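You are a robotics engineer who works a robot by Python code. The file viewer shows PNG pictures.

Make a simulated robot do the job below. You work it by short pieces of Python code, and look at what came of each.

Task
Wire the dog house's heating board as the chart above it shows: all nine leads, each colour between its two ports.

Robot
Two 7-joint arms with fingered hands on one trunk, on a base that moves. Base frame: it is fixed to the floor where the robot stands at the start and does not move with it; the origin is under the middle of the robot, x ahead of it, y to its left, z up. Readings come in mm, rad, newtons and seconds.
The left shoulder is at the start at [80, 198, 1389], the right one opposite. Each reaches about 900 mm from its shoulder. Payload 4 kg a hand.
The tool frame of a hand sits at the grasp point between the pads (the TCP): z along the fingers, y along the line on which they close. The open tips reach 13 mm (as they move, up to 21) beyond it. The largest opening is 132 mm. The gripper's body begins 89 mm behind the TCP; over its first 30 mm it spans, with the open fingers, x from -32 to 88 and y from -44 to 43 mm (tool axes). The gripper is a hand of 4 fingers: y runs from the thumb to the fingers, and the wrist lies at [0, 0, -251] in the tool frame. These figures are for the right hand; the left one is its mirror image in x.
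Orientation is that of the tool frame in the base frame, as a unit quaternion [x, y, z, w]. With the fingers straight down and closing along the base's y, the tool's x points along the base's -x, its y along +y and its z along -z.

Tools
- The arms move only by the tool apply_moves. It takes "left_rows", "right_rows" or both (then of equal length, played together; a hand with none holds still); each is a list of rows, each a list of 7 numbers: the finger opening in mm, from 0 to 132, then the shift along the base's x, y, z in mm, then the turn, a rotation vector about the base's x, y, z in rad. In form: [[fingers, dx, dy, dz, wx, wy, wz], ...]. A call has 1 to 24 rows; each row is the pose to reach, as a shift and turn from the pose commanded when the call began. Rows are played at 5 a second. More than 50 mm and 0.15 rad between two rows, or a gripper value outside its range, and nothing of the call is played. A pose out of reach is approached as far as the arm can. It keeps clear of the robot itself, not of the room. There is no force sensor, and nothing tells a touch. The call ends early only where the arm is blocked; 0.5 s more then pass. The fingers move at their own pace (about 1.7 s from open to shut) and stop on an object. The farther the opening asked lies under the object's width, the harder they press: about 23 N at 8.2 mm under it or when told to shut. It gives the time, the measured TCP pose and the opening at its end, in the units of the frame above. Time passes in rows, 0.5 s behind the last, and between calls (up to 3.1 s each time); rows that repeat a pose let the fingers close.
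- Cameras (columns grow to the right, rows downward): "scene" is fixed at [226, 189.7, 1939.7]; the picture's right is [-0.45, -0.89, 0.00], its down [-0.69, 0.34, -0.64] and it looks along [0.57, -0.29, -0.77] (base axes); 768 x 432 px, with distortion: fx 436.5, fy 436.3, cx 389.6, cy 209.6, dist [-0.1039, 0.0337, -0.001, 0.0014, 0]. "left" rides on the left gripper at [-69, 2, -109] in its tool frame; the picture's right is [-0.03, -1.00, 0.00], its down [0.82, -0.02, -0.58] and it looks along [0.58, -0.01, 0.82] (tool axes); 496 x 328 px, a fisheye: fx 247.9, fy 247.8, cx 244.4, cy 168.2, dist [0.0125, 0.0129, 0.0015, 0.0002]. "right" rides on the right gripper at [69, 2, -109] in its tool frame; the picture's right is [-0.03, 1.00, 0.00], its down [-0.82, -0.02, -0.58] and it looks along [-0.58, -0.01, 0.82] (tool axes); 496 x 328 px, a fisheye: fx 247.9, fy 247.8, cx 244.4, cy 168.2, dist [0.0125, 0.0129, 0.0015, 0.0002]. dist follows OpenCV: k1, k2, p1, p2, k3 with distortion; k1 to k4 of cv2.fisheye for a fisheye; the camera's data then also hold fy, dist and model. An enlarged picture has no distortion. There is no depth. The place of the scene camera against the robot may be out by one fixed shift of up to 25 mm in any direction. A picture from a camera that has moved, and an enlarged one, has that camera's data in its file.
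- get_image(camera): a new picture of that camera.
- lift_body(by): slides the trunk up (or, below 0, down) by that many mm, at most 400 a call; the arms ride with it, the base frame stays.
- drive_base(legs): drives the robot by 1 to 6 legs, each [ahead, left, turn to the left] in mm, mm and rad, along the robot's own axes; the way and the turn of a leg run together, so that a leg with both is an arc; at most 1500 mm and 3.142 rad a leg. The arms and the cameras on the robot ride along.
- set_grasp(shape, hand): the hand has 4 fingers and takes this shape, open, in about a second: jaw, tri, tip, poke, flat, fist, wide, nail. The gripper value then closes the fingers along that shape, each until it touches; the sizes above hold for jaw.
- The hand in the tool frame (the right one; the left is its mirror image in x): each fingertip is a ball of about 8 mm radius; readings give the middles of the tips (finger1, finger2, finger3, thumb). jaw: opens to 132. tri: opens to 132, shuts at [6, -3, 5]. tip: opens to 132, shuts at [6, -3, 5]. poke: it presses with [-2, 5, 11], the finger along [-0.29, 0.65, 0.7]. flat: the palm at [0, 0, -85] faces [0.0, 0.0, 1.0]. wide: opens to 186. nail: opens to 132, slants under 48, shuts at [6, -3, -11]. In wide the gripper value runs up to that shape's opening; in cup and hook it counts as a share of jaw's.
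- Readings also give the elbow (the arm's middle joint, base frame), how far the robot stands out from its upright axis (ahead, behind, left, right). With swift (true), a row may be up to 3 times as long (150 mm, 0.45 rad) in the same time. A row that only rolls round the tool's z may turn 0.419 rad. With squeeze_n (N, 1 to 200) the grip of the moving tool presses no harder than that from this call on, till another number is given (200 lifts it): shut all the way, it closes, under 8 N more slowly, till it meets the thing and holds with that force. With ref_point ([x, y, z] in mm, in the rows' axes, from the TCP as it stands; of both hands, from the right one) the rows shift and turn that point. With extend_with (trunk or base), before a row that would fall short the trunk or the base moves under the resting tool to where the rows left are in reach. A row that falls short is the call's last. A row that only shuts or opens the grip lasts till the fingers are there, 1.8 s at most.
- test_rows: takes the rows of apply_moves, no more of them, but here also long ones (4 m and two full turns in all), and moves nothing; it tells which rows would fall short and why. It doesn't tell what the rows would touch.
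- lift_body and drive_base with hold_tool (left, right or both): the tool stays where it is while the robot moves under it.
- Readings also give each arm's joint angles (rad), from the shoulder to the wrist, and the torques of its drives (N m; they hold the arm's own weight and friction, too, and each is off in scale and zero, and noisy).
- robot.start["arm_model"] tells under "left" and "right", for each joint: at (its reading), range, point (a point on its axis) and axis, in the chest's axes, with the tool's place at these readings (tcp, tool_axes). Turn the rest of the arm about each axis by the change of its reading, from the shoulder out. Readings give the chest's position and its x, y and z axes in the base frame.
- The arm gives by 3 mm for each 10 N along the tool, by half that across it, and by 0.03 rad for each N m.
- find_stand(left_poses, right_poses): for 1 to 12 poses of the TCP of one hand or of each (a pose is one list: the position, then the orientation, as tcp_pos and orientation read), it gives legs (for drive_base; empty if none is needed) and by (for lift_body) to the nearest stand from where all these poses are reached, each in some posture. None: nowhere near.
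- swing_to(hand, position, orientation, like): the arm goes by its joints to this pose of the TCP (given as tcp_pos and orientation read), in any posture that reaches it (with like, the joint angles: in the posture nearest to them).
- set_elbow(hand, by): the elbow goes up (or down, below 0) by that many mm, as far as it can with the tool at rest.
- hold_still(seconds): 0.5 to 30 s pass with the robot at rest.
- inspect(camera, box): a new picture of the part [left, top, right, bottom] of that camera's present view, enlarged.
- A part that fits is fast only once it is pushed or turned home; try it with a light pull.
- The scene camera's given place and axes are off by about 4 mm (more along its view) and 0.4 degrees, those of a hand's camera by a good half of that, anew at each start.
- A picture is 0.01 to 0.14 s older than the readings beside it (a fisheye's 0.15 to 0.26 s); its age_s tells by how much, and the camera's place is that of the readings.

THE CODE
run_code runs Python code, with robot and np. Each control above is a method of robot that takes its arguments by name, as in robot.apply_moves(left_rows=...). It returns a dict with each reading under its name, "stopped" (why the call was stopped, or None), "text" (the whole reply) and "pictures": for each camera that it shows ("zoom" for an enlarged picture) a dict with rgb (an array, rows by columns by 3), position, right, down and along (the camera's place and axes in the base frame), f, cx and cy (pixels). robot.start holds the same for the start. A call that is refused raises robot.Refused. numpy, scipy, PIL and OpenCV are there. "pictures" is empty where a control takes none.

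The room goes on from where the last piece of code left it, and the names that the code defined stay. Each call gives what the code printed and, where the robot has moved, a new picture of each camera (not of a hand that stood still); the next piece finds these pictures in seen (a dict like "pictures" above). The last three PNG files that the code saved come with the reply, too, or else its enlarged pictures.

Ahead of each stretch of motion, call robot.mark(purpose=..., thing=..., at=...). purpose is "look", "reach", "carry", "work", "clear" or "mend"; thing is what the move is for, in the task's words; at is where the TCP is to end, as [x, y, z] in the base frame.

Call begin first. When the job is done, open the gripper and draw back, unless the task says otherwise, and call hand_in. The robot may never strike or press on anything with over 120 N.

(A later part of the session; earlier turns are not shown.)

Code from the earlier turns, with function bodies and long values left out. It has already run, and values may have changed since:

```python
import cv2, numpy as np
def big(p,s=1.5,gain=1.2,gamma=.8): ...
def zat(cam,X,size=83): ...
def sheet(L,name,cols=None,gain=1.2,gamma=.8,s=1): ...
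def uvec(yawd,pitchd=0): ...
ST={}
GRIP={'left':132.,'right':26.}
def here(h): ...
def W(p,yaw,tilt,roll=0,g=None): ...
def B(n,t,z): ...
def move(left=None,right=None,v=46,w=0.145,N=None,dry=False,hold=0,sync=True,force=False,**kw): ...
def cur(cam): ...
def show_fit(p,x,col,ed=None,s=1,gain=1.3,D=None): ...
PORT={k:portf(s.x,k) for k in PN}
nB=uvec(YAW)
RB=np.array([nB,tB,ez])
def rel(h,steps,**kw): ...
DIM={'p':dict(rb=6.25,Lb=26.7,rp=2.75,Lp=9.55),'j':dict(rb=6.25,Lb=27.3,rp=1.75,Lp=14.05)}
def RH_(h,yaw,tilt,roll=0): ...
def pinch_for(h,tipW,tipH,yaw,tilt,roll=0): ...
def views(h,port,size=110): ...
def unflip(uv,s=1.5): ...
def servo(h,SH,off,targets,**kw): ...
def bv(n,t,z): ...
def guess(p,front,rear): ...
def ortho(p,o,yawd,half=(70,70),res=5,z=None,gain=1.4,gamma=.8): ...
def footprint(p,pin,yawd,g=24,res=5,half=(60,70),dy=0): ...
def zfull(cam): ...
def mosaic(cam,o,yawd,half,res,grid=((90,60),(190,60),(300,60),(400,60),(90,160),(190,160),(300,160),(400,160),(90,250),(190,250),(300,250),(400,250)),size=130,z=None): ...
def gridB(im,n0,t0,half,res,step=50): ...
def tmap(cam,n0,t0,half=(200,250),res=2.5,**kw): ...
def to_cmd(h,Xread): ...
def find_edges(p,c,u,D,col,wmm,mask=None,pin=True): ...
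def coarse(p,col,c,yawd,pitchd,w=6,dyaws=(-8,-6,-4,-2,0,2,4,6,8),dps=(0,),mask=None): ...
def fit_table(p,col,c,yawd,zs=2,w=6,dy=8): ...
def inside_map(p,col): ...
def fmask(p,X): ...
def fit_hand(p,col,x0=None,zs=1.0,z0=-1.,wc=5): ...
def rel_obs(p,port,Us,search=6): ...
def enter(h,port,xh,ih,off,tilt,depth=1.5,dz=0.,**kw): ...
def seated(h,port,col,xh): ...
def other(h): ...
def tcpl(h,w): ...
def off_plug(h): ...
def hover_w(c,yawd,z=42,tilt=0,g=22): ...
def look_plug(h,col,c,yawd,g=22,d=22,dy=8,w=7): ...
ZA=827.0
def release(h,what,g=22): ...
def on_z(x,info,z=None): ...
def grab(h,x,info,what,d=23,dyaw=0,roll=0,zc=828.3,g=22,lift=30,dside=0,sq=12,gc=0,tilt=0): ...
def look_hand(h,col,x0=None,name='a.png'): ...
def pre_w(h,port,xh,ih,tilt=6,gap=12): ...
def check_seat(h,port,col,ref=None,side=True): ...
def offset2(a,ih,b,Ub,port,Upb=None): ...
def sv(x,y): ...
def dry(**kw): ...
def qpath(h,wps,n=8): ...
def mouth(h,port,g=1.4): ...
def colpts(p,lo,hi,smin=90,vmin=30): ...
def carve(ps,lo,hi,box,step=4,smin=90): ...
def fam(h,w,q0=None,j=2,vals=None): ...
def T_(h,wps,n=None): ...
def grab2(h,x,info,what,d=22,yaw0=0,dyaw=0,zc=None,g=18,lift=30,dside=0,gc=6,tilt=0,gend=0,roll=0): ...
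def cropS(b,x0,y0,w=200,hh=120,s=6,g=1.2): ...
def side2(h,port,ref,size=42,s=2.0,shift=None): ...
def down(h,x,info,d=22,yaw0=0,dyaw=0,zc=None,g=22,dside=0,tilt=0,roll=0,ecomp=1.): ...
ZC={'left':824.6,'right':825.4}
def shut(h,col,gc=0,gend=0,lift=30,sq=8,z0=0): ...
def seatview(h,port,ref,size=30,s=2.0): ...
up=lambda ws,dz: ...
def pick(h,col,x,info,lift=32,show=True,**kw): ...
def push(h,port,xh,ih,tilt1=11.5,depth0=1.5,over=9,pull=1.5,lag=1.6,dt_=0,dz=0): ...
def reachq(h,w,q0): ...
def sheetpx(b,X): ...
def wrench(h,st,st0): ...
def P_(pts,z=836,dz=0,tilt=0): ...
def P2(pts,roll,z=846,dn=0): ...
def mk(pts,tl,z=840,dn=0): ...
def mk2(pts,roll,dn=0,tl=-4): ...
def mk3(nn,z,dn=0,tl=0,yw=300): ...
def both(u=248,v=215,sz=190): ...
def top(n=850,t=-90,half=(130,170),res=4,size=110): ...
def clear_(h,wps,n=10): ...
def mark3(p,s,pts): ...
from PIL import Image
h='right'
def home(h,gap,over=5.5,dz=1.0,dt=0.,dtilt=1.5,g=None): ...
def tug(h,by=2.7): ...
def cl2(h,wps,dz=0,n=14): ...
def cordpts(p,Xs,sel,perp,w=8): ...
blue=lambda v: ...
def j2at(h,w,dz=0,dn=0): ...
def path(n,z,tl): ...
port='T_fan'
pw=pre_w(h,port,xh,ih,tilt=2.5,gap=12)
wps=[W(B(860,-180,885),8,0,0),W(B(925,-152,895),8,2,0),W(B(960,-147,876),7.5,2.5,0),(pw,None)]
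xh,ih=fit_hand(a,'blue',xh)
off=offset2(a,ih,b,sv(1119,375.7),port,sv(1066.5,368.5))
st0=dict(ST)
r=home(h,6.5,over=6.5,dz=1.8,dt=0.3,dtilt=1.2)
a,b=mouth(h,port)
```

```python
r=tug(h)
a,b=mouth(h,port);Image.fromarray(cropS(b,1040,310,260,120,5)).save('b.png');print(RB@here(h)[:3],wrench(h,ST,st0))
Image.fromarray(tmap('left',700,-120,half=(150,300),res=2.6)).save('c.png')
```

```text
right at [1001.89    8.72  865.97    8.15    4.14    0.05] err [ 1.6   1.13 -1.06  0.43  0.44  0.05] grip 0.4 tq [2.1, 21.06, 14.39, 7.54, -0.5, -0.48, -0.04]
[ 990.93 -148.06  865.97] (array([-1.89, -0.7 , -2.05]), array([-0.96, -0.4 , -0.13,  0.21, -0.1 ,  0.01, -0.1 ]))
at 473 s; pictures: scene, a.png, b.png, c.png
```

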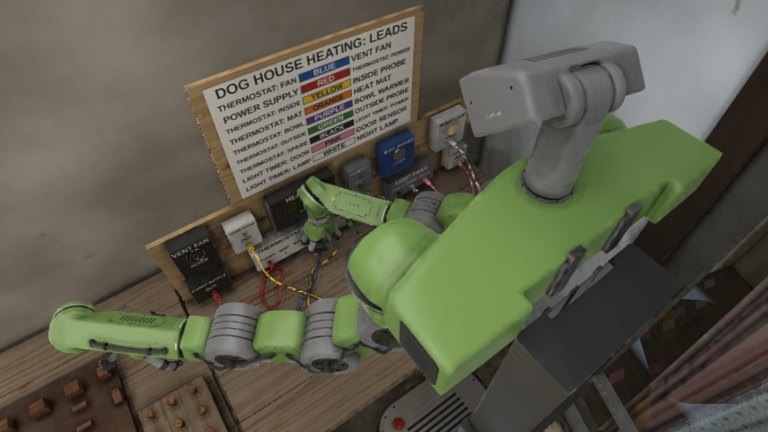

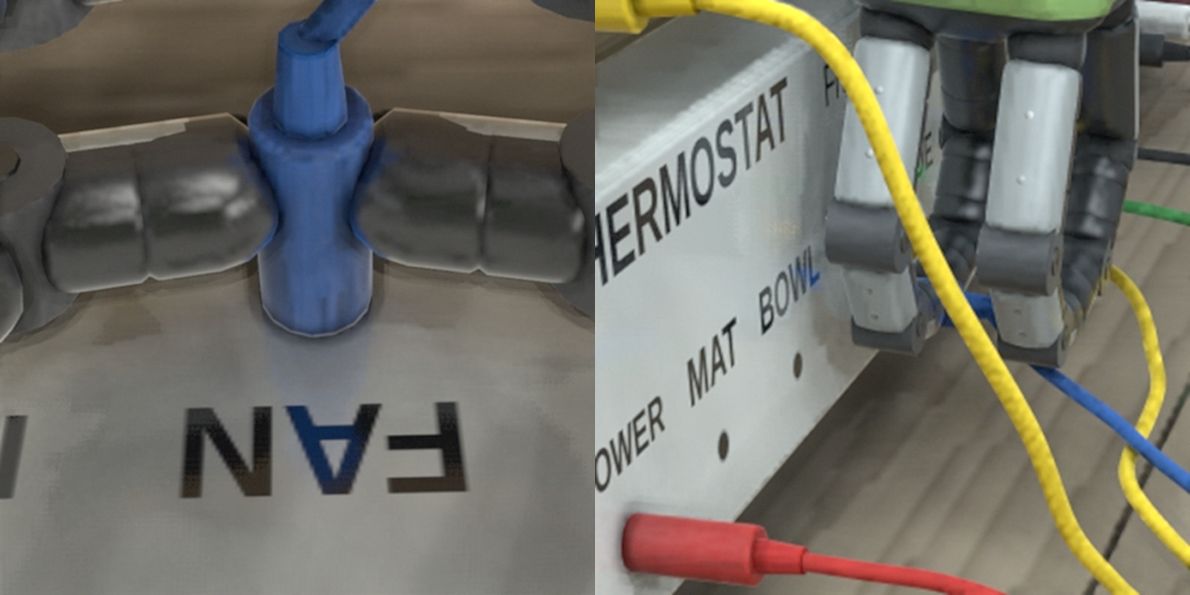

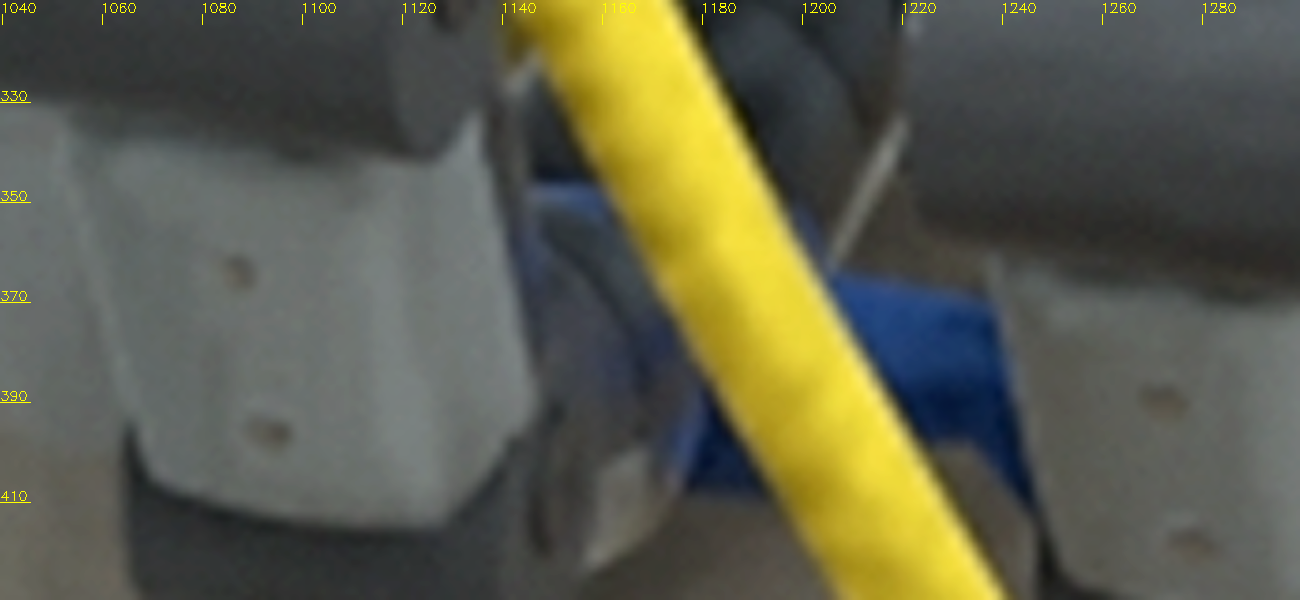

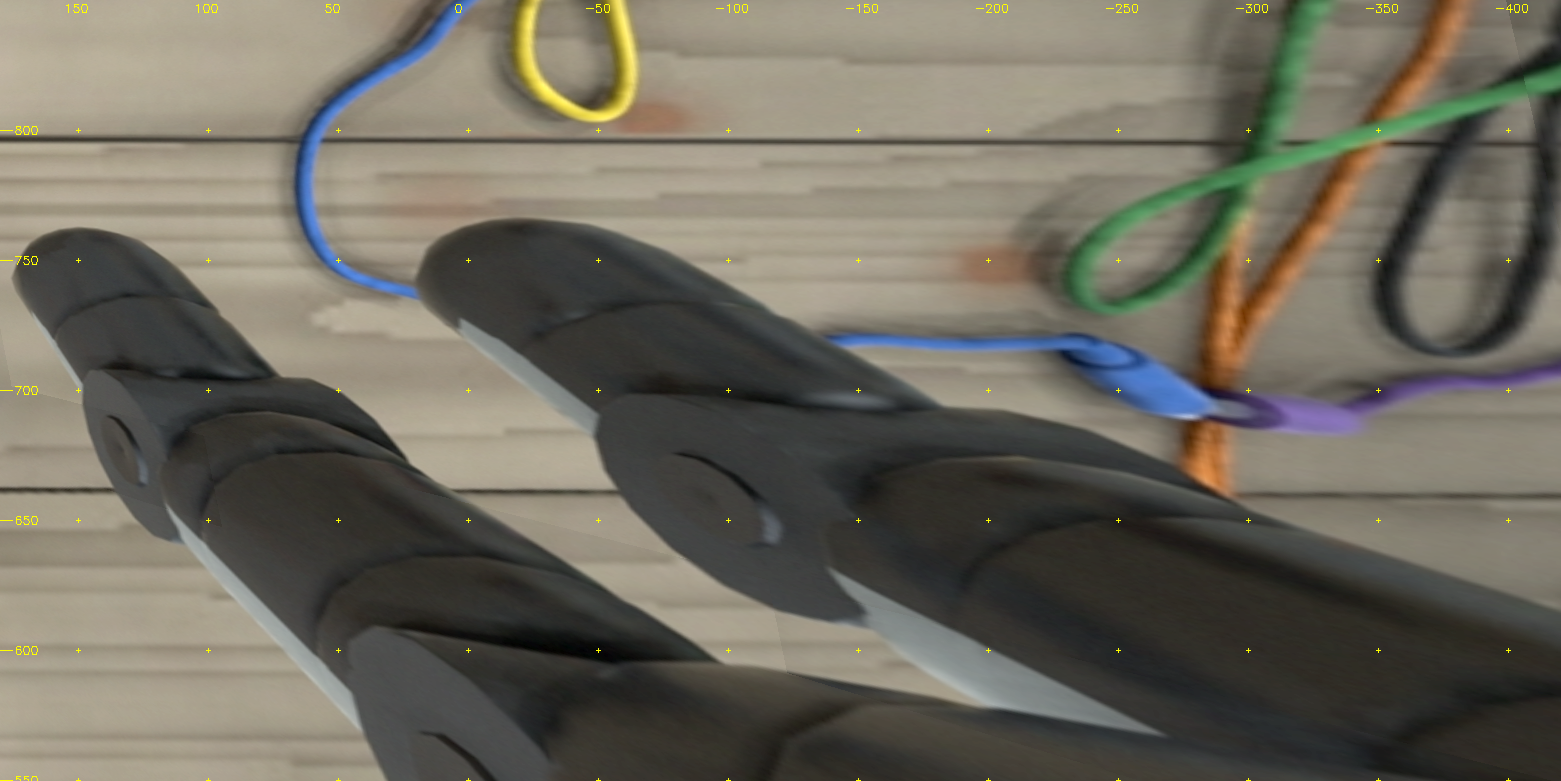

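```python
r=rel(h,[(GRIP[h],bv(-2.5,0,0)),(GRIP[h],bv(-2.5,0,0))]);print(wrench(h,ST,st0))
a,b=mouth(h,port)
robot.mark(purpose='clear',thing='blue plug in THERMOSTAT: FAN',at=tcpl(h,W(B(890,-450,1000),88,27)[0]))
r=rel(h,[(GRIP[h],bv(3,0,0)),(18,bv(3,0,0))],squeeze_n=12)
wr=[W(B(975,-147,888),8,5,0,g=20),W(B(925,-165,930),15,6,0,g=40),W(B(845,-240,975),35,10,0,g=70),W(B(850,-380,1005),65,20,0,g=80),W(B(890,-450,1005),88,26,0,g=80)]
print(T_(h,wr),'|',T_(h,up(wr,15)));cl2(h,wr,0,8)
```

```text
right at [1000.39    8.44  866.47    8.14    4.13   -0.06] err [ 2.57  1.25 -0.56  0.43  0.43 -0.06] grip 0.4 tq [0.36, 18.57, 12.15, 5.96, 0.04, 0.62, 0.05]
(array([-7.15, -1.23, -2.68]), array([-1.41, -0.15, -0.29,  0.18, -0.13, -0.  , -0.02]))
right at [1002.24    7.81  866.6     8.03    3.9    -0.04] err [ 1.46  0.15 -0.43  0.31  0.2  -0.04] grip 18.8 tq [0.45, 22.2, 14.44, 7.46, 0.14, -0.15, 0.04]
every row is in reach | every row is in reach
[ 946. -154.  915.] d561 j2 0.45 j3 0.30 j4 1.06 j5 2.36 j6 2.13 j7 1.37 e0 el[ 651. -325. 1117.]
[ 896. -182.  946.] d489 j2 0.15 j3 0.55 j4 1.28 j5 2.20 j6 2.38 j7 1.05 e0 el[ 606. -355. 1095.]
[ 852. -223.  969.] d416 j2 -0.15 j3 0.77 j4 1.47 j5 2.13 j6 2.50 j7 0.74 e0 el[ 559. -392. 1084.]
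[ 842. -275.  986.] d369 j2 -0.33 j3 0.87 j4 1.60 j5 2.20 j6 2.50 j7 0.42 e0 el[ 530. -420. 1083.]
[ 843. -332.  999.] d345 j2 -0.43 j3 0.93 j4 1.66 j5 2.34 j6 2.49 j7 0.06 e0 el[ 514. -437. 1085.]
[ 850. -380. 1005.] d352 j2 -0.44 j3 0.99 j4 1.60 j5 2.47 j6 2.52 j7 -0.31 e0 el[ 519. -447. 1091.]
[ 865. -418. 1005.] d387 j2 -0.36 j3 1.04 j4 1.40 j5 2.53 j6 2.58 j7 -0.68 e0 el[ 545. -460. 1102.]
[ 890. -450. 1005.] d441 j2 -0.19 j3 1.07 j4 1.11 j5 2.54 j6 2.65 j7 -1.01 e0 el[ 587. -480. 1122.]
at 475 s; pictures: scene, right, a.png
```

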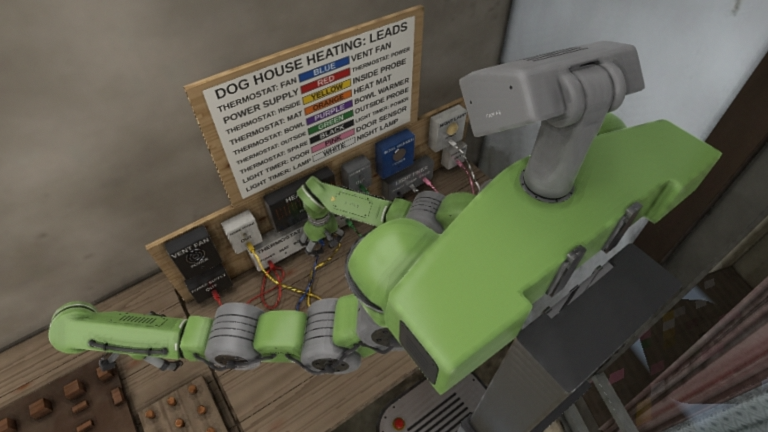

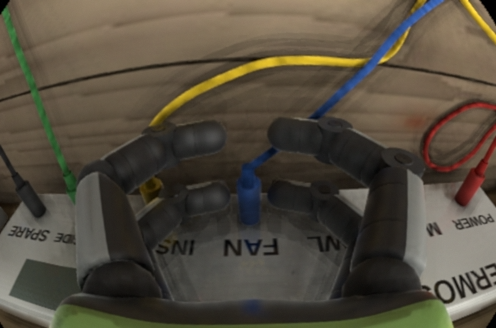

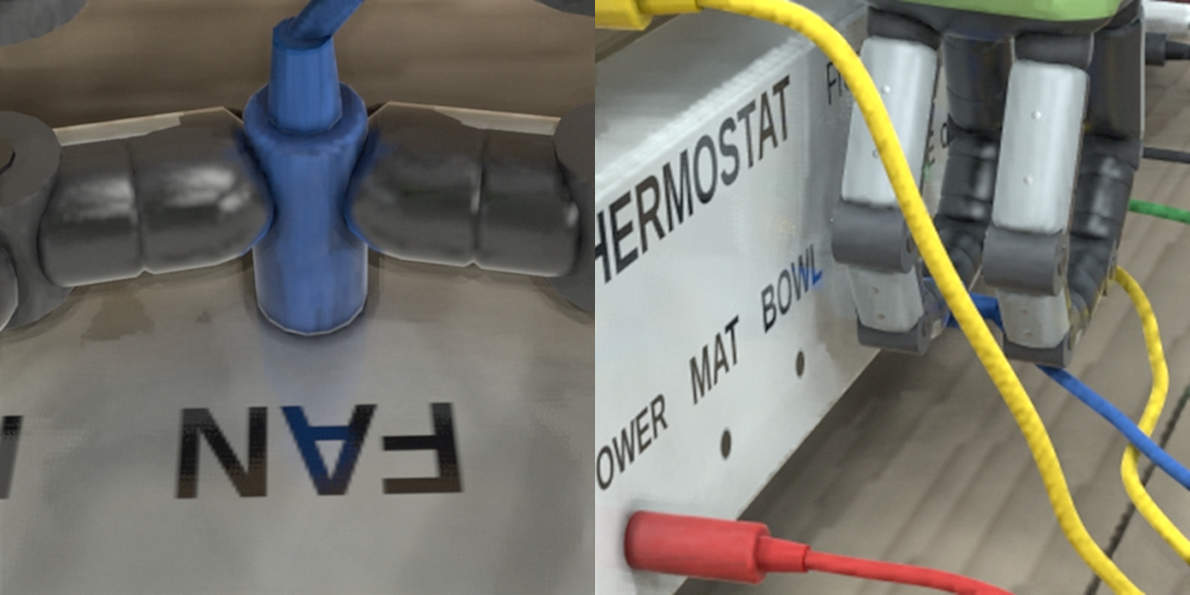

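```python
wl=[W(B(810,150,965),280,12,0,g=60),W(B(788,0,915),268,4,0,g=35),W(B(765,-140,890),255,0,0,g=22),W(B(722,-224,874),243,0,0,g=22)]
dry(left=wl,right=wr);print(T_('left',up(wl,15)));cl2('left',wl,0,8)
robot.mark(purpose='reach',thing='second blue plug',at=tcpl('left',W(B(712,-236,828),243,0)[0]))
r=move(left=wl,right=wr,v=42,sync=False);print(r['stopped'])
h='left';cur('left');cur('right');Image.fromarray(tmap('left',700,-260,half=(130,170),res=4.5)).save('a.png')
b3=zat('right',PORT['T_fan']-20*nB,50);Image.fromarray(big(b3,1.5,1.2)[::-1,::-1]).save('b.png')
```

```text
14 every row is in reach
left hand would fall short: row 13, 14 (row 13: the arm would meet the other arm; short by 12.0 mm and 0.035 rad; no clear posture reaches the last pose from here; it does with the base 100.0 mm ahead and 0.0 to the left; it does with the tool turned by [-0.12
[829. 238. 992.] d532 j2 0.22 j3 0.99 j4 0.61 j5 2.24 j6 2.71 j7 -1.80 e0 el[ 615.  104. 1175.]
[814. 171. 971.] d473 j2 -0.12 j3 1.15 j4 0.85 j5 2.18 j6 2.72 j7 -1.77 e0 el[ 584.   45. 1143.]
[803. 104. 949.] d430 j2 -0.34 j3 1.14 j4 1.11 j5 2.18 j6 2.65 j7 -1.66 e0 el[ 552.   -1. 1117.]
[794.  38. 926.] d402 j2 -0.47 j3 1.06 j4 1.32 j5 2.21 j6 2.55 j7 -1.50 e0 el[ 520.  -32. 1097.]
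[783. -30. 909.] d385 j2 -0.54 j3 0.98 j4 1.46 j5 2.23 j6 2.46 j7 -1.33 e0 el[ 493.  -46. 1085.]
[772. -98. 897.] d380 j2 -0.56 j3 0.92 j4 1.52 j5 2.23 j6 2.41 j7 -1.16 e0 el[ 479.  -49. 1079.]
[ 757. -165.  885.] d389 j2 -0.53 j3 0.86 j4 1.53 j5 2.25 j6 2.36 j7 -1.02 e0 el[ 479.  -50. 1074.]
[ 722. -224.  874.] d393 j2 -0.52 j3 0.81 j4 1.54 j5 2.28 j6 2.32 j7 -0.93 e0 el[ 475.  -48. 1070.]
left n 15 at [ 749.01 -108.63  873.9   242.93    0.     -0.  ] err [ 0.86 -0.29 -0.1  -0.07  0.    0.  ] grip 22.1
right n 15 at [ 949.36 -305.4  1004.97   88.08   26.48   -0.05] err [-0.06 -0.11 -0.03  0.08  0.48 -0.05] grip 77.8
None
at 479 s; pictures: scene, right, left, a.png, b.png
```

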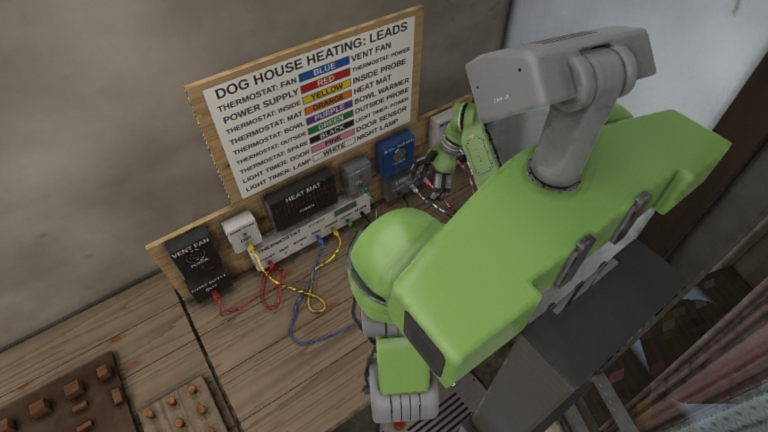

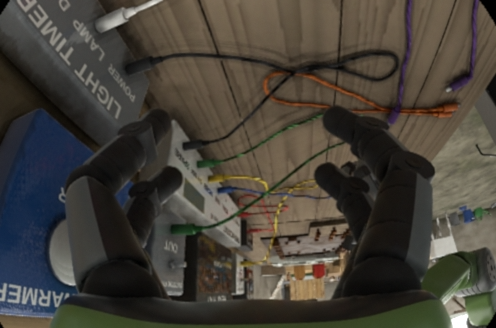

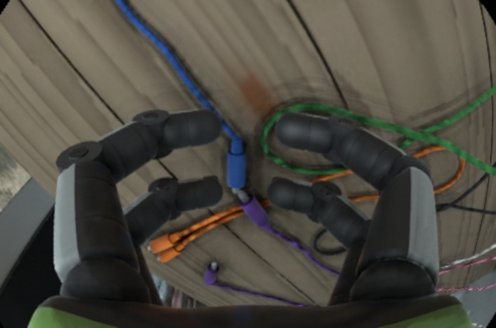

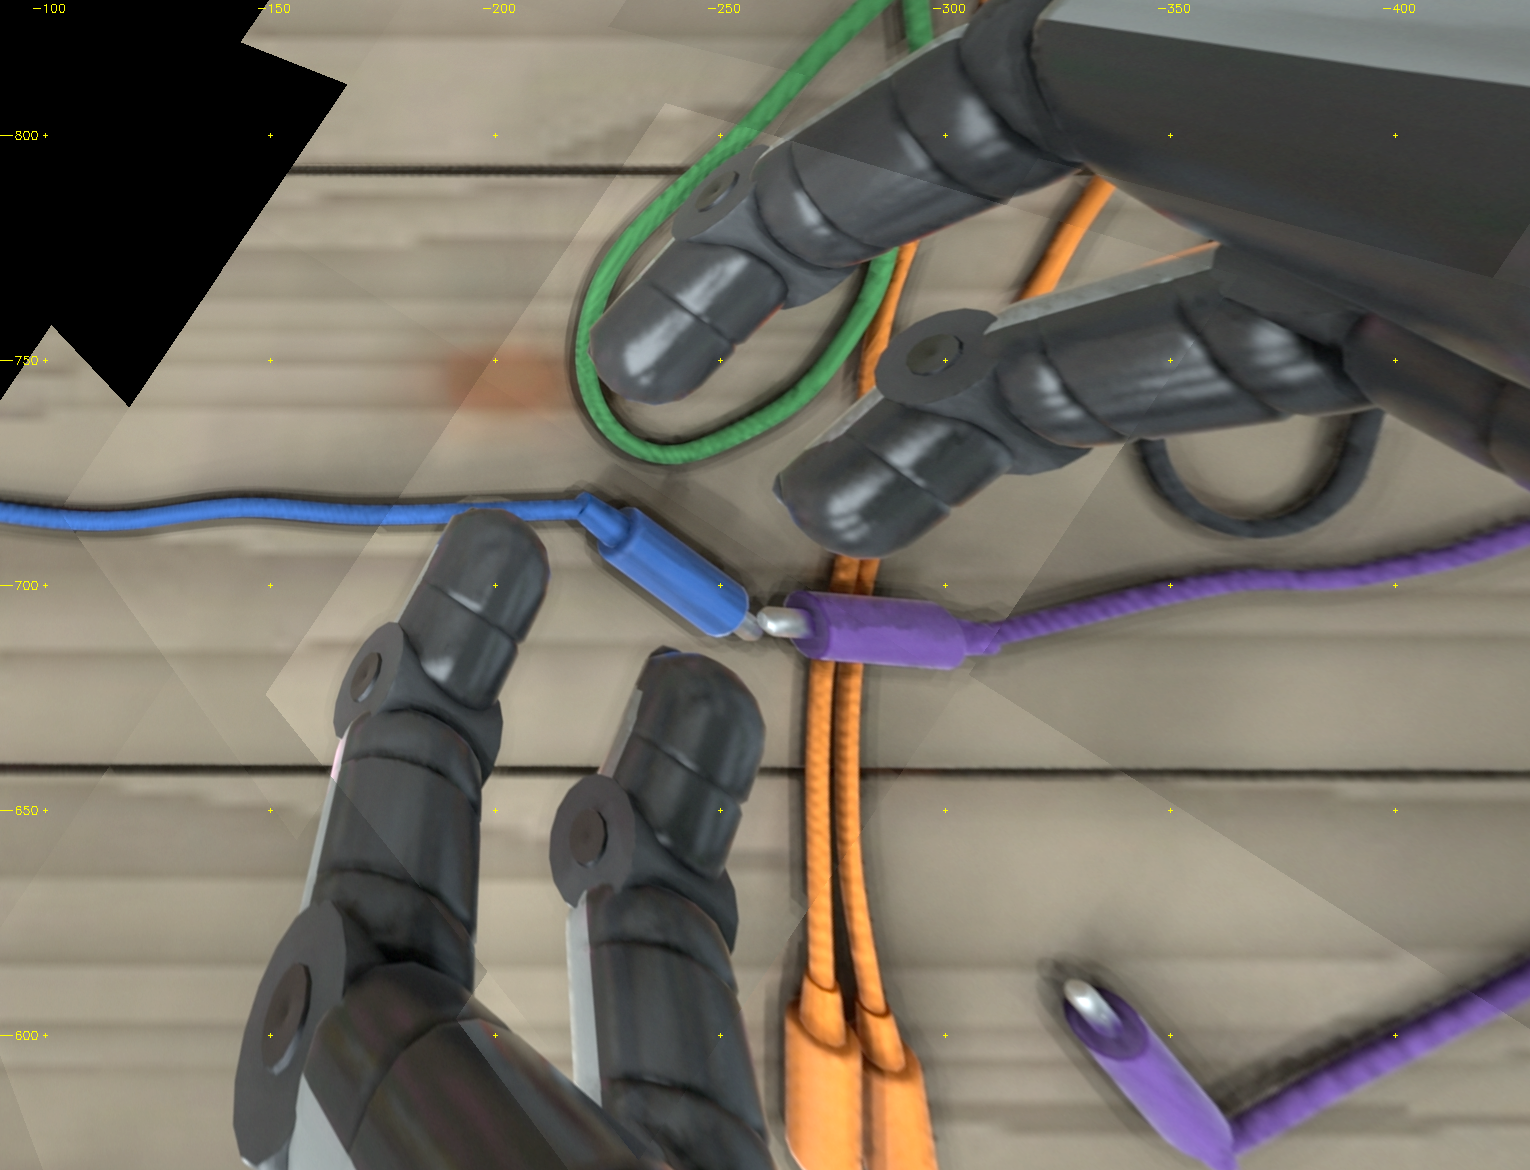

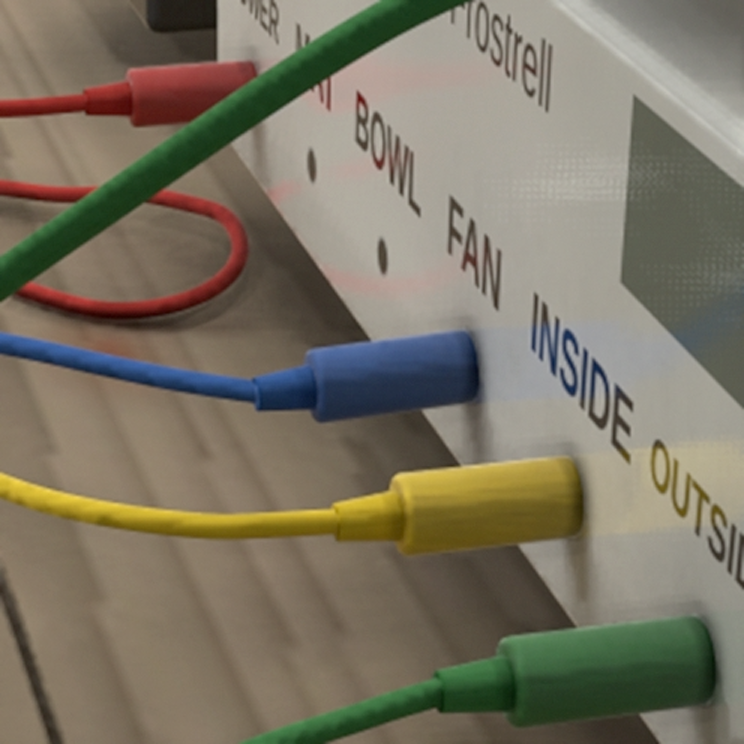

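```python
x,info=look_plug(h,'blue',B(697,-247,ZA),243,w=8,dy=8,g=19);print(RB@x[:3],RH_(h,243,-6,6).round(2),uvec(243+90))
```

```text
blue fit [ 727.82 -134.15  828.4   242.66    0.06] rms 0.24 n 61 score 0.43 sd [0.17 0.31 0.39]
[ 697.89 -246.31  828.4 ] [[-0.44  0.89 -0.14]
 [-0.89 -0.45 -0.05]
 [-0.1   0.1   0.99]] [ 0.89 -0.45  0.  ]
at 479 s; pictures: a.png
```

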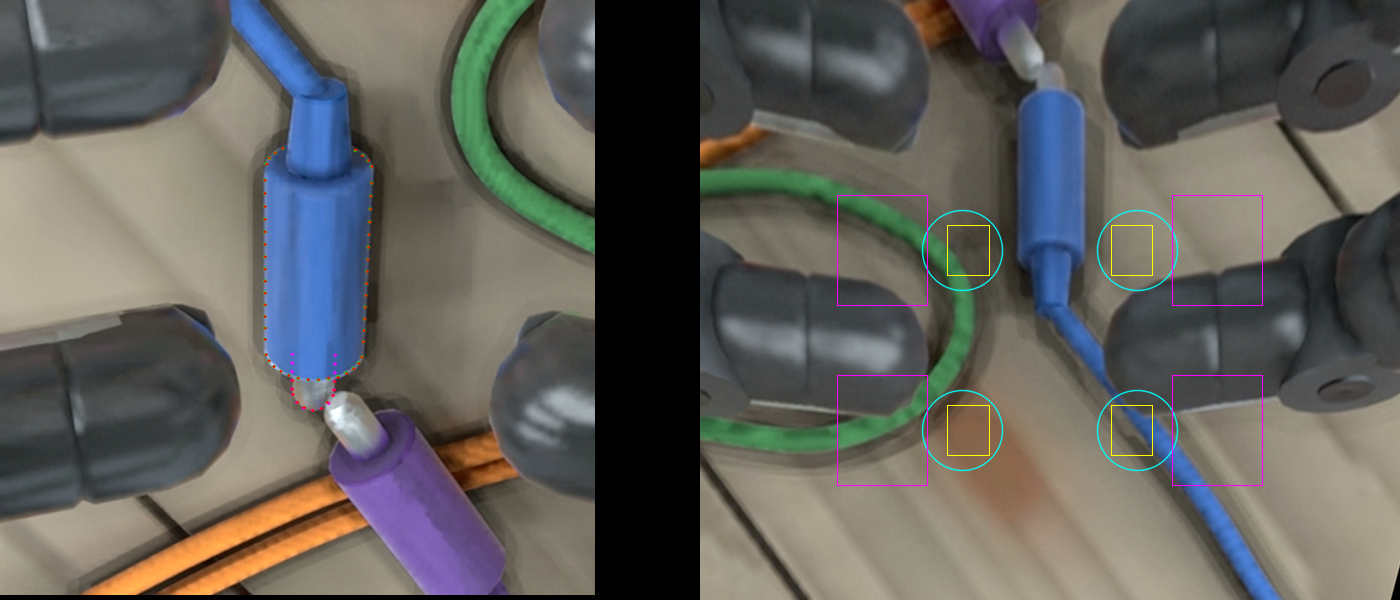

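```python
import inspect as _i
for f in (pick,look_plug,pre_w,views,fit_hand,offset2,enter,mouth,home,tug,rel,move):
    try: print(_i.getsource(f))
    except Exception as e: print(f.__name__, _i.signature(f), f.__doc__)
print(x,info.keys() if hasattr(info,'keys') else info)
print(here('left'),here('right'),GRIP)
```

```text
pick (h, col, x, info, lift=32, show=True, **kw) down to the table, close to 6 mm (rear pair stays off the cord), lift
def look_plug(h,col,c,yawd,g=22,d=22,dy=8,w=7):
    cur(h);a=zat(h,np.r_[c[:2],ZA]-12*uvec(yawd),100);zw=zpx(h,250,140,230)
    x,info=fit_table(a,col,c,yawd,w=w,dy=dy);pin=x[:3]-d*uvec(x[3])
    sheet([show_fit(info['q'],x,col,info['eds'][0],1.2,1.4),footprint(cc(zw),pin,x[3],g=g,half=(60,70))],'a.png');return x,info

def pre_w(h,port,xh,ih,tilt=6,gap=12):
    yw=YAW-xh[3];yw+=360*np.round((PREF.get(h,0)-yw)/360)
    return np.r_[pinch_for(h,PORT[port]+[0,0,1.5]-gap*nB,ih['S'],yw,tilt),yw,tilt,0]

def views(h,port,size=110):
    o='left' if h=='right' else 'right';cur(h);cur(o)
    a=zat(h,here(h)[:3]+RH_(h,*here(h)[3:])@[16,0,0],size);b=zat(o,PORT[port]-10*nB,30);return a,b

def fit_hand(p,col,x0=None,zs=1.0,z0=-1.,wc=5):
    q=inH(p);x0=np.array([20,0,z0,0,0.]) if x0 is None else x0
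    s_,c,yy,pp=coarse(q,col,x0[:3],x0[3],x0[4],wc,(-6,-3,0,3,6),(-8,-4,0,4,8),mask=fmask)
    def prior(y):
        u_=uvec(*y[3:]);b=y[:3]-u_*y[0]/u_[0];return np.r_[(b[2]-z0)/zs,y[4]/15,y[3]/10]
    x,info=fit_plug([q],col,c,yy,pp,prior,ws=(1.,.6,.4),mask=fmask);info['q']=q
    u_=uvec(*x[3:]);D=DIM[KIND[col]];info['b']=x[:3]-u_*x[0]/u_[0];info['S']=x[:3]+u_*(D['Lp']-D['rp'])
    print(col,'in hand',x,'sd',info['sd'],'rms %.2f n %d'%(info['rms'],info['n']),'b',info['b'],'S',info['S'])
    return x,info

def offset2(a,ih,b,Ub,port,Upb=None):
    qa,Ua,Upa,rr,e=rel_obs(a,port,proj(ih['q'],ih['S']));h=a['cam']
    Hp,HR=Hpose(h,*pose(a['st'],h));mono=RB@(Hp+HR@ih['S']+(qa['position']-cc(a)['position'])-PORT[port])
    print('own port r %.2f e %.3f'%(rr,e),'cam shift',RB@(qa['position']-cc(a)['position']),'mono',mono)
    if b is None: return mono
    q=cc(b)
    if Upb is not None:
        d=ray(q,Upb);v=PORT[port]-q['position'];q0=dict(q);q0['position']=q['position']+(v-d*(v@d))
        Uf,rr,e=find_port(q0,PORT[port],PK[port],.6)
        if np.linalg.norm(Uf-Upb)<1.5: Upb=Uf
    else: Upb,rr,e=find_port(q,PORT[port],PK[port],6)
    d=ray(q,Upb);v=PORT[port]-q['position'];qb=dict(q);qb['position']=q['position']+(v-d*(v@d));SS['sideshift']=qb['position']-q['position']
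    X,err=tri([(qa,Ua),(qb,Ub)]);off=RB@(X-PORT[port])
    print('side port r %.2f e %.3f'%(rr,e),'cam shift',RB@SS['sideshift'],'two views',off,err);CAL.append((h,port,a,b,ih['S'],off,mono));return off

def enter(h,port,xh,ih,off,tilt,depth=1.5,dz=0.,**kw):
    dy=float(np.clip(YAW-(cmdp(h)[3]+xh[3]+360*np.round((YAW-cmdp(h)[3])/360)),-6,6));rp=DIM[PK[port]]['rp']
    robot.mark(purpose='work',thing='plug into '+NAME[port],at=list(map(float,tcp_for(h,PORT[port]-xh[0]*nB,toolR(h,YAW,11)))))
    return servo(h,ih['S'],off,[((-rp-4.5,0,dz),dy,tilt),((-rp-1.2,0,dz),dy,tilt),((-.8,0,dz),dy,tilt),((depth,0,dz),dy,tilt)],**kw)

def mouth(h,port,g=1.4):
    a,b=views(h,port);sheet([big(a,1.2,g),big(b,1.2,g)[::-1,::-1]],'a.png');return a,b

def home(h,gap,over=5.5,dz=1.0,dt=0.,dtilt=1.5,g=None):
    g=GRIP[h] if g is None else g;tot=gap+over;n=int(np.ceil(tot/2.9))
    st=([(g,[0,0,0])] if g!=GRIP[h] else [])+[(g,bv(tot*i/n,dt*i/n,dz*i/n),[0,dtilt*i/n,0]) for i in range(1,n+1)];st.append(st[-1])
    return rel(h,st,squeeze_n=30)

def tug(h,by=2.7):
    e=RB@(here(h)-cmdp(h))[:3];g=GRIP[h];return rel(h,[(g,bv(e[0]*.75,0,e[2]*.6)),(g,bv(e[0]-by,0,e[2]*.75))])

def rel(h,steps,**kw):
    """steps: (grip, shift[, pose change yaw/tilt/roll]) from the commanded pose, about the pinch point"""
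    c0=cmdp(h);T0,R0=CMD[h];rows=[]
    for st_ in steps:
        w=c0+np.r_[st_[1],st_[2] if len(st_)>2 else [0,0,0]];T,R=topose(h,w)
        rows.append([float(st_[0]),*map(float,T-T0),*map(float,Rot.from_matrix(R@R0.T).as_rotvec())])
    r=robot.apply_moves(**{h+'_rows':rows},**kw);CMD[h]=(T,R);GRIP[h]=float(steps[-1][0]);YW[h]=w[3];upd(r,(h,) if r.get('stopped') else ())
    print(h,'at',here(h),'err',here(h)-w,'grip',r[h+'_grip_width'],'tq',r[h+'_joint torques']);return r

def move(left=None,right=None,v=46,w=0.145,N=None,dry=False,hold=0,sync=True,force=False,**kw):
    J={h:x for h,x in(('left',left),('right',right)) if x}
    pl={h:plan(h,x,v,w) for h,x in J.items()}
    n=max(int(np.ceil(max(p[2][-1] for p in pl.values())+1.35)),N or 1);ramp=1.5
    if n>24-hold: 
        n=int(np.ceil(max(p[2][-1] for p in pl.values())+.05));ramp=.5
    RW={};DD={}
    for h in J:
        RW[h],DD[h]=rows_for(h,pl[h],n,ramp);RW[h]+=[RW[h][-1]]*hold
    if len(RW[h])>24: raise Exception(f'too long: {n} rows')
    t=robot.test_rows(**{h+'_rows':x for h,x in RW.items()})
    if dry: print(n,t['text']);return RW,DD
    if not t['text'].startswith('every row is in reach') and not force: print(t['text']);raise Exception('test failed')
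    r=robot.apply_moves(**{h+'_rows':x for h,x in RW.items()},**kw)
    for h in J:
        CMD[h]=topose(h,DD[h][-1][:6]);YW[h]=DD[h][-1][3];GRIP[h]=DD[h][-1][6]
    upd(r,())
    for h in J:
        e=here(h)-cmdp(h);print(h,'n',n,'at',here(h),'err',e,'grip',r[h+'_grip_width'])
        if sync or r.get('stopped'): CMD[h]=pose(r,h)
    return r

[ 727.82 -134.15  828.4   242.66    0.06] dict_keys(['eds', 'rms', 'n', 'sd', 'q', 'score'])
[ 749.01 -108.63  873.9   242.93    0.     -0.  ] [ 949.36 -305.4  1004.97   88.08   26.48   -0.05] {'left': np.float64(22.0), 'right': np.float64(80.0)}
at 479 s; pictures: none, as the robot has not moved
```

```python
import dis
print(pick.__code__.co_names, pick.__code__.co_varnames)
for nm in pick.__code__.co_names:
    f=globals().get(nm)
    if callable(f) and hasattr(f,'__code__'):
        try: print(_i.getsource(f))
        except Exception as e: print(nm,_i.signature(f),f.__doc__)
h='left'
x,info=look_plug('left','blue',x[:3],x[3],g=17,d=20)
print(x, RB@x[:3])
```

```text
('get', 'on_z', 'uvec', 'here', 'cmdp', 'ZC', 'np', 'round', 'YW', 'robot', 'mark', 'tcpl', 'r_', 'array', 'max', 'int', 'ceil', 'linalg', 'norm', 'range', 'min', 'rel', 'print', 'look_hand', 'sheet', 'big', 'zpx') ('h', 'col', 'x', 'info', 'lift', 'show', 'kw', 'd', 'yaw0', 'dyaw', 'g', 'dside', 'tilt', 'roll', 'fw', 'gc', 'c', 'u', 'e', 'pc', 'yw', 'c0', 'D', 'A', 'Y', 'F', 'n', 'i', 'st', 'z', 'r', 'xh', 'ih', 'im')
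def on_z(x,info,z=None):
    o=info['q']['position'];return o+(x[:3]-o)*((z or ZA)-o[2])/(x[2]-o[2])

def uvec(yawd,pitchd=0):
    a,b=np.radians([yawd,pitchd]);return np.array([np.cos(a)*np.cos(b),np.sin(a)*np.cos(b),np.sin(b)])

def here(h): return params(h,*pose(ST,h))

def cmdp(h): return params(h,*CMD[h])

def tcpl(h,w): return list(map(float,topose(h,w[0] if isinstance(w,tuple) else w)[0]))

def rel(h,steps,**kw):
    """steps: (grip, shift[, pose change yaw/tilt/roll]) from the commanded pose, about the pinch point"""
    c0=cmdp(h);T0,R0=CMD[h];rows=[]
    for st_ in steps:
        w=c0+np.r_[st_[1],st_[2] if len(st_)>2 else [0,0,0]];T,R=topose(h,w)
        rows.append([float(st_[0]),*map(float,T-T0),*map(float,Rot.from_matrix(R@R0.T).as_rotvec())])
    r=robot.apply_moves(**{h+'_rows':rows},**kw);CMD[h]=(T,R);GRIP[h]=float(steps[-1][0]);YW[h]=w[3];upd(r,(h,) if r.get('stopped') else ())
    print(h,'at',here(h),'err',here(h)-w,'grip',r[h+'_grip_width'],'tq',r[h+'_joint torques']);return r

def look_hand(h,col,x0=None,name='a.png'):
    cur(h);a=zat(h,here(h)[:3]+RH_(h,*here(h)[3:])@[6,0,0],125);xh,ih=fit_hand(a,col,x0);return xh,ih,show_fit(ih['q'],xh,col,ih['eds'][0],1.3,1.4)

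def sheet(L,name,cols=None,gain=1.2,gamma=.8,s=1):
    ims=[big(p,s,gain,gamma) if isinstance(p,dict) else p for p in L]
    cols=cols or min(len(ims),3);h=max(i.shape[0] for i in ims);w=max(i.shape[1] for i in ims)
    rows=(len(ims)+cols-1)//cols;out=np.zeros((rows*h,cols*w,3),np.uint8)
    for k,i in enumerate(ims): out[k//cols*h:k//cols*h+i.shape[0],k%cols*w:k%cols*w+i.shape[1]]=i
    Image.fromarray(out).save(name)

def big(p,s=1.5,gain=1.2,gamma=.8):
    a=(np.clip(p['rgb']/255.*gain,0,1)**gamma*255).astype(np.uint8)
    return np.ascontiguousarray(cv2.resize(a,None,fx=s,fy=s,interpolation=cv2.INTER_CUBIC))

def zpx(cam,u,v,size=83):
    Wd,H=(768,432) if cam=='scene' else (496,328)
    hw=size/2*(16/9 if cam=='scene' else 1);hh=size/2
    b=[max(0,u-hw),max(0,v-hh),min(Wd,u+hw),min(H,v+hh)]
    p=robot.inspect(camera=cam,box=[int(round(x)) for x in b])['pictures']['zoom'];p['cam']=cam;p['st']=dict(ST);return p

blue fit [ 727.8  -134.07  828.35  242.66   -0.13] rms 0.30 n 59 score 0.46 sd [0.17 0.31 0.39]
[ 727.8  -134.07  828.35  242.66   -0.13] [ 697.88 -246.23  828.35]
at 479 s; pictures: a.png
```

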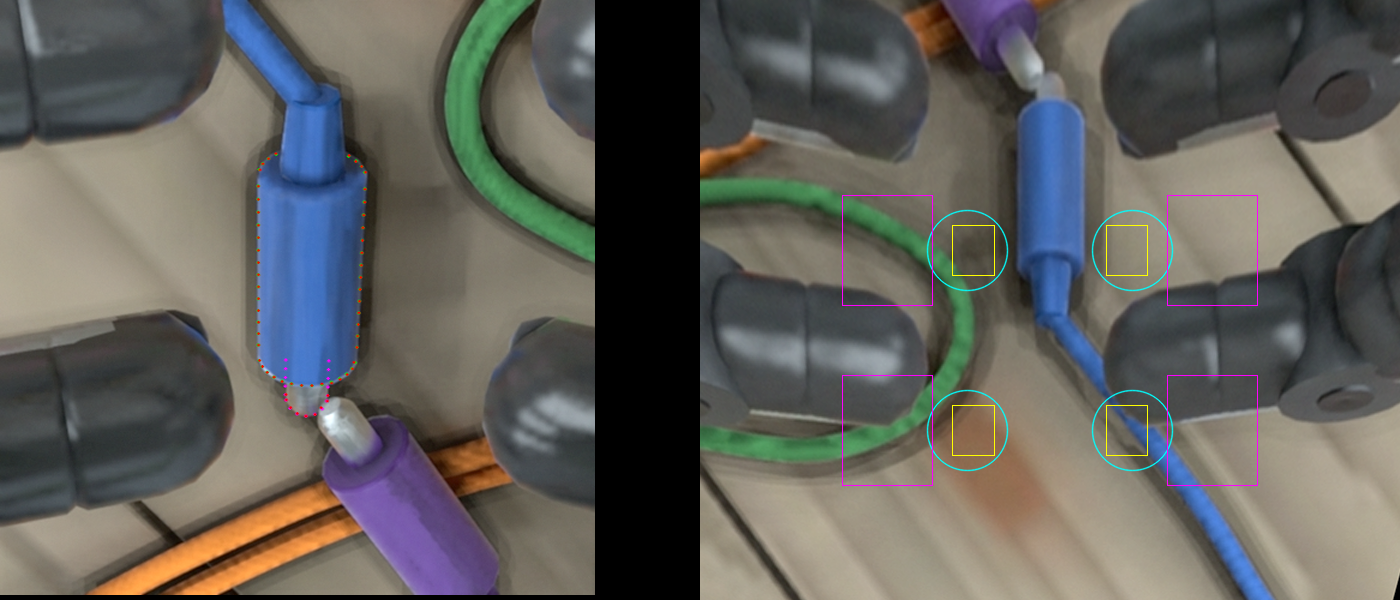

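```python
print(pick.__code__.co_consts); print(ZC)
import io,contextlib
s=io.StringIO()
with contextlib.redirect_stdout(s): dis.dis(pick)
L=[l for l in s.getvalue().splitlines() if l.strip()]
out=[]
for l in L:
    p=l.split()
    if '(' in l: out.append(l[l.index('(')+1:l.rindex(')')])
    else:
        op=[q for q in p if q.isupper()]
        if op and op[0] in('BINARY_SUBSCR','UNARY_NEGATIVE','BUILD_LIST','BUILD_TUPLE','CALL'): out.append('<'+op[0][:9]+'>')
print(' '.join(out)[:5000])
```

```text
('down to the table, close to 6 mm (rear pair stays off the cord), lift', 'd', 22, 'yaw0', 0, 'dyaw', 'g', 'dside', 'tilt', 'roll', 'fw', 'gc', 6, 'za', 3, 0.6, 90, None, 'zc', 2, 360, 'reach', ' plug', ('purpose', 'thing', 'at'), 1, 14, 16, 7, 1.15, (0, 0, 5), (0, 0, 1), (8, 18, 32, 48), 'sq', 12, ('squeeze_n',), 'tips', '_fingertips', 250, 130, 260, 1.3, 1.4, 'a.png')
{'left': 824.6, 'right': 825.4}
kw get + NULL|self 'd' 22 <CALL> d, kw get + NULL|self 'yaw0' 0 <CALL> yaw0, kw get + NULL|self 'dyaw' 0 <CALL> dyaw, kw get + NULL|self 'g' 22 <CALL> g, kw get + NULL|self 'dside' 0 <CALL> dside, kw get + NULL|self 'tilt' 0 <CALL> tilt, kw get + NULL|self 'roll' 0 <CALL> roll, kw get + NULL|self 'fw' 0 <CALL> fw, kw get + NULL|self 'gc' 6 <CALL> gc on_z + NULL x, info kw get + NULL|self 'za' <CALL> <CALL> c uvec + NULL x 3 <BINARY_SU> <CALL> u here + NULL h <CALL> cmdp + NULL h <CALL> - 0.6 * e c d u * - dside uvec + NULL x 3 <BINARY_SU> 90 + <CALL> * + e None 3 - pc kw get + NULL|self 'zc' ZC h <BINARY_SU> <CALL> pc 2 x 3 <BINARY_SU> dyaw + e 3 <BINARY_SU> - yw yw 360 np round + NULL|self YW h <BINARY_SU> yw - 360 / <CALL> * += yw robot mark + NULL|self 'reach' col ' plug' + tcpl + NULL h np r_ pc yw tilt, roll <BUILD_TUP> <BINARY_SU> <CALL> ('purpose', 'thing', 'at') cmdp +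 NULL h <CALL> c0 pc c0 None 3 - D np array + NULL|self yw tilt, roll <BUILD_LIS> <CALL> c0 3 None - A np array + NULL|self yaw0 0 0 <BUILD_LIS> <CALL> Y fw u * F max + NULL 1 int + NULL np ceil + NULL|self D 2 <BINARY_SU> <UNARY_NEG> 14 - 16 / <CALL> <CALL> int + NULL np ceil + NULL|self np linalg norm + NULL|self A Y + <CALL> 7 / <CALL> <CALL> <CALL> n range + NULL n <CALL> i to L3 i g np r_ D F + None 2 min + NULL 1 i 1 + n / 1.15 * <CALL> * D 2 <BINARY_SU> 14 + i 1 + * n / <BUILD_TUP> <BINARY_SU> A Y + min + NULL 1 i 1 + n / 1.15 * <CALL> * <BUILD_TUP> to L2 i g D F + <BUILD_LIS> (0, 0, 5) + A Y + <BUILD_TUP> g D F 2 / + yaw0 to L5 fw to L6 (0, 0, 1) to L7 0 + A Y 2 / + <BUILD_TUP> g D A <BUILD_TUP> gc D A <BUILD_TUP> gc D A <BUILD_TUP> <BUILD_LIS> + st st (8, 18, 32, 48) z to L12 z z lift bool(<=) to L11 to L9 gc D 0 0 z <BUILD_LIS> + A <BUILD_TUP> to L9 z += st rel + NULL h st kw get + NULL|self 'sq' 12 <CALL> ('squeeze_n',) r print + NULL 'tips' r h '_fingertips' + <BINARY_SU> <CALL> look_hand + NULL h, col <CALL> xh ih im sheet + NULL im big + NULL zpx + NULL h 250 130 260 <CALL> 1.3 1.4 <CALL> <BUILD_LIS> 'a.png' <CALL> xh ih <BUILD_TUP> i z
at 479 s; pictures: none, as the robot has not moved
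```

```python
xh,ih=pick('left','blue',x,info,d=20,g=17,roll=5,tilt=-7,fw=9,gc=6,lift=18,zc=ZC['left']+1.3)
```

```text
left at [ 735.05 -117.02  842.73  242.81   -6.89    5.01] err [-0.91  0.06 -1.17  0.1   0.11  0.01] grip 5.9 tq [-0.29, 3.51, 8.73, 5.4, -0.32, 0.13, 0.06]
tips [[-17.9, 11.7, -11.0], [18.0, 11.4, -9.2], [18.3, -13.2, -10.0], [-18.7, -10.2, -11.1]]
blue in hand [12.37  0.47 -0.37 -5.24  2.88] sd [0.43 0.07 0.35 0.25 1.27] rms 0.49 n 31 b [ 0.   1.6 -1. ] S [19.13 -0.15 -0.03]
at 483 s; pictures: scene, left, a.png
```

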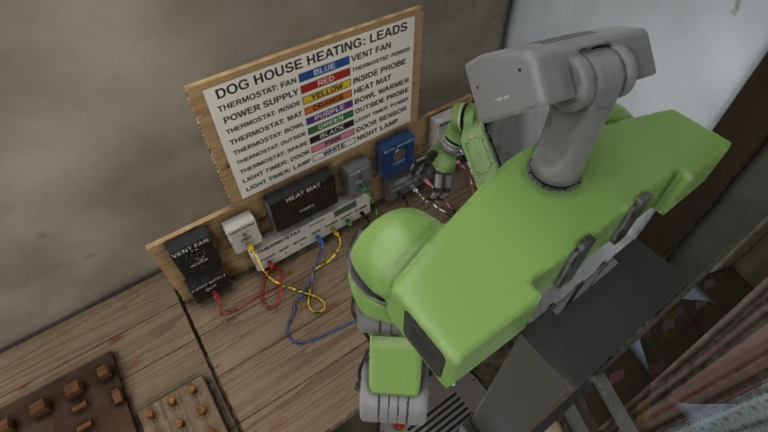

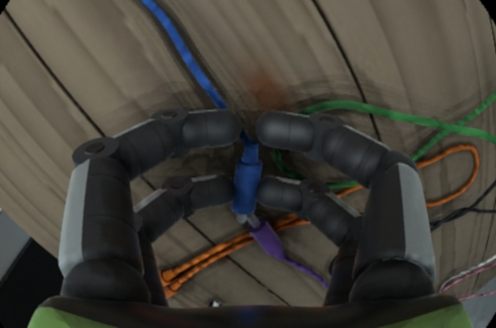

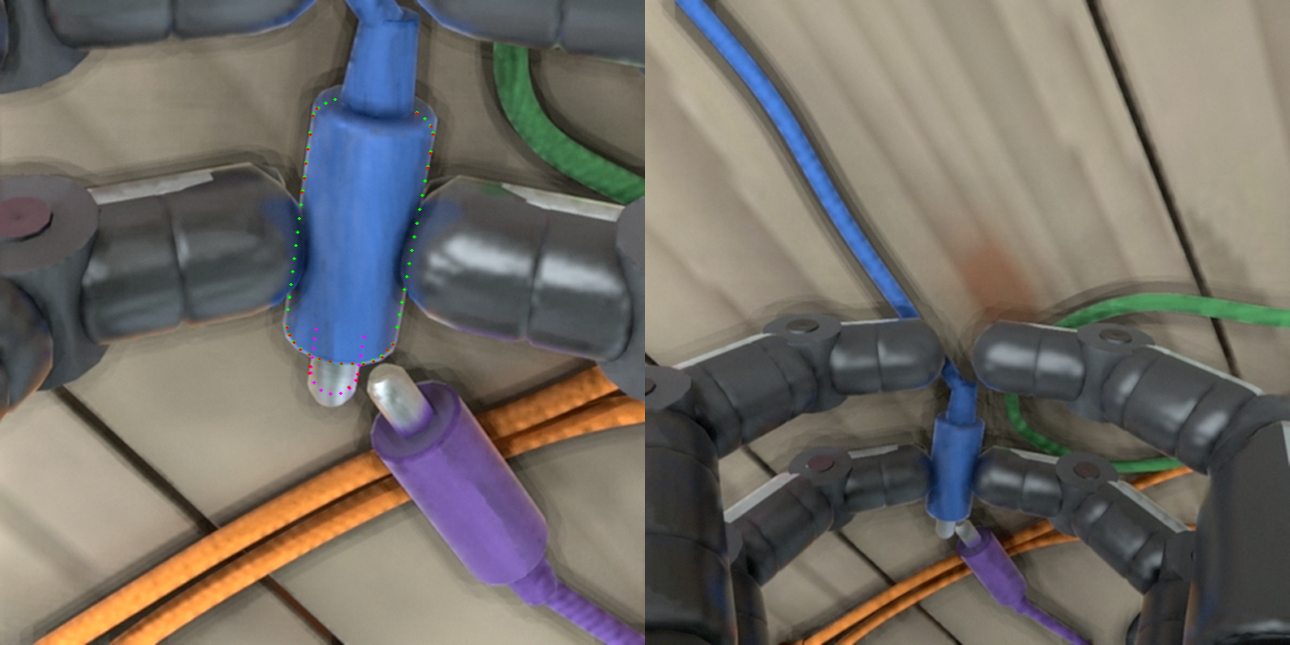

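```python
a=zat(h,here(h)[:3]+RH_(h,*here(h)[3:])@[2,0,0],125)
ims=[]
for x0,z0 in((np.array([13,0,0,-5,10.]),0.),(np.array([14,0,3,-5,20.]),3.),(np.array([12,0,-2,-5,15.]),-2.)):
    xh,ih=fit_hand(a,'blue',x0,zs=3.,z0=z0); ims.append(show_fit(ih['q'],xh,'blue',ih['eds'][0],1.2,1.4))
sheet(ims,'a.png')
print(DIM)
```

```text
blue in hand [11.12  0.65  2.18 -5.25 11.34] sd [0.28 0.07 0.25 0.23 0.97] rms 0.58 n 42 b [ 0.    1.67 -0.06] S [17.76  0.04  3.52]
blue in hand [11.03  0.65  2.25 -5.23 11.19] sd [0.28 0.07 0.25 0.23 0.97] rms 0.58 n 42 b [0.   1.66 0.06] S [17.68  0.04  3.57]
blue in hand [12.91  0.65  0.52 -5.1  11.77] sd [0.28 0.06 0.26 0.23 1.  ] rms 0.43 n 42 b [ 0.    1.8  -2.18] S [19.54  0.05  1.9 ]
{'p': {'rb': 6.25, 'Lb': 26.7, 'rp': 2.75, 'Lp': 9.55}, 'j': {'rb': 6.25, 'Lb': 27.3, 'rp': 1.75, 'Lp': 14.05}}
at 483 s; pictures: a.png
```

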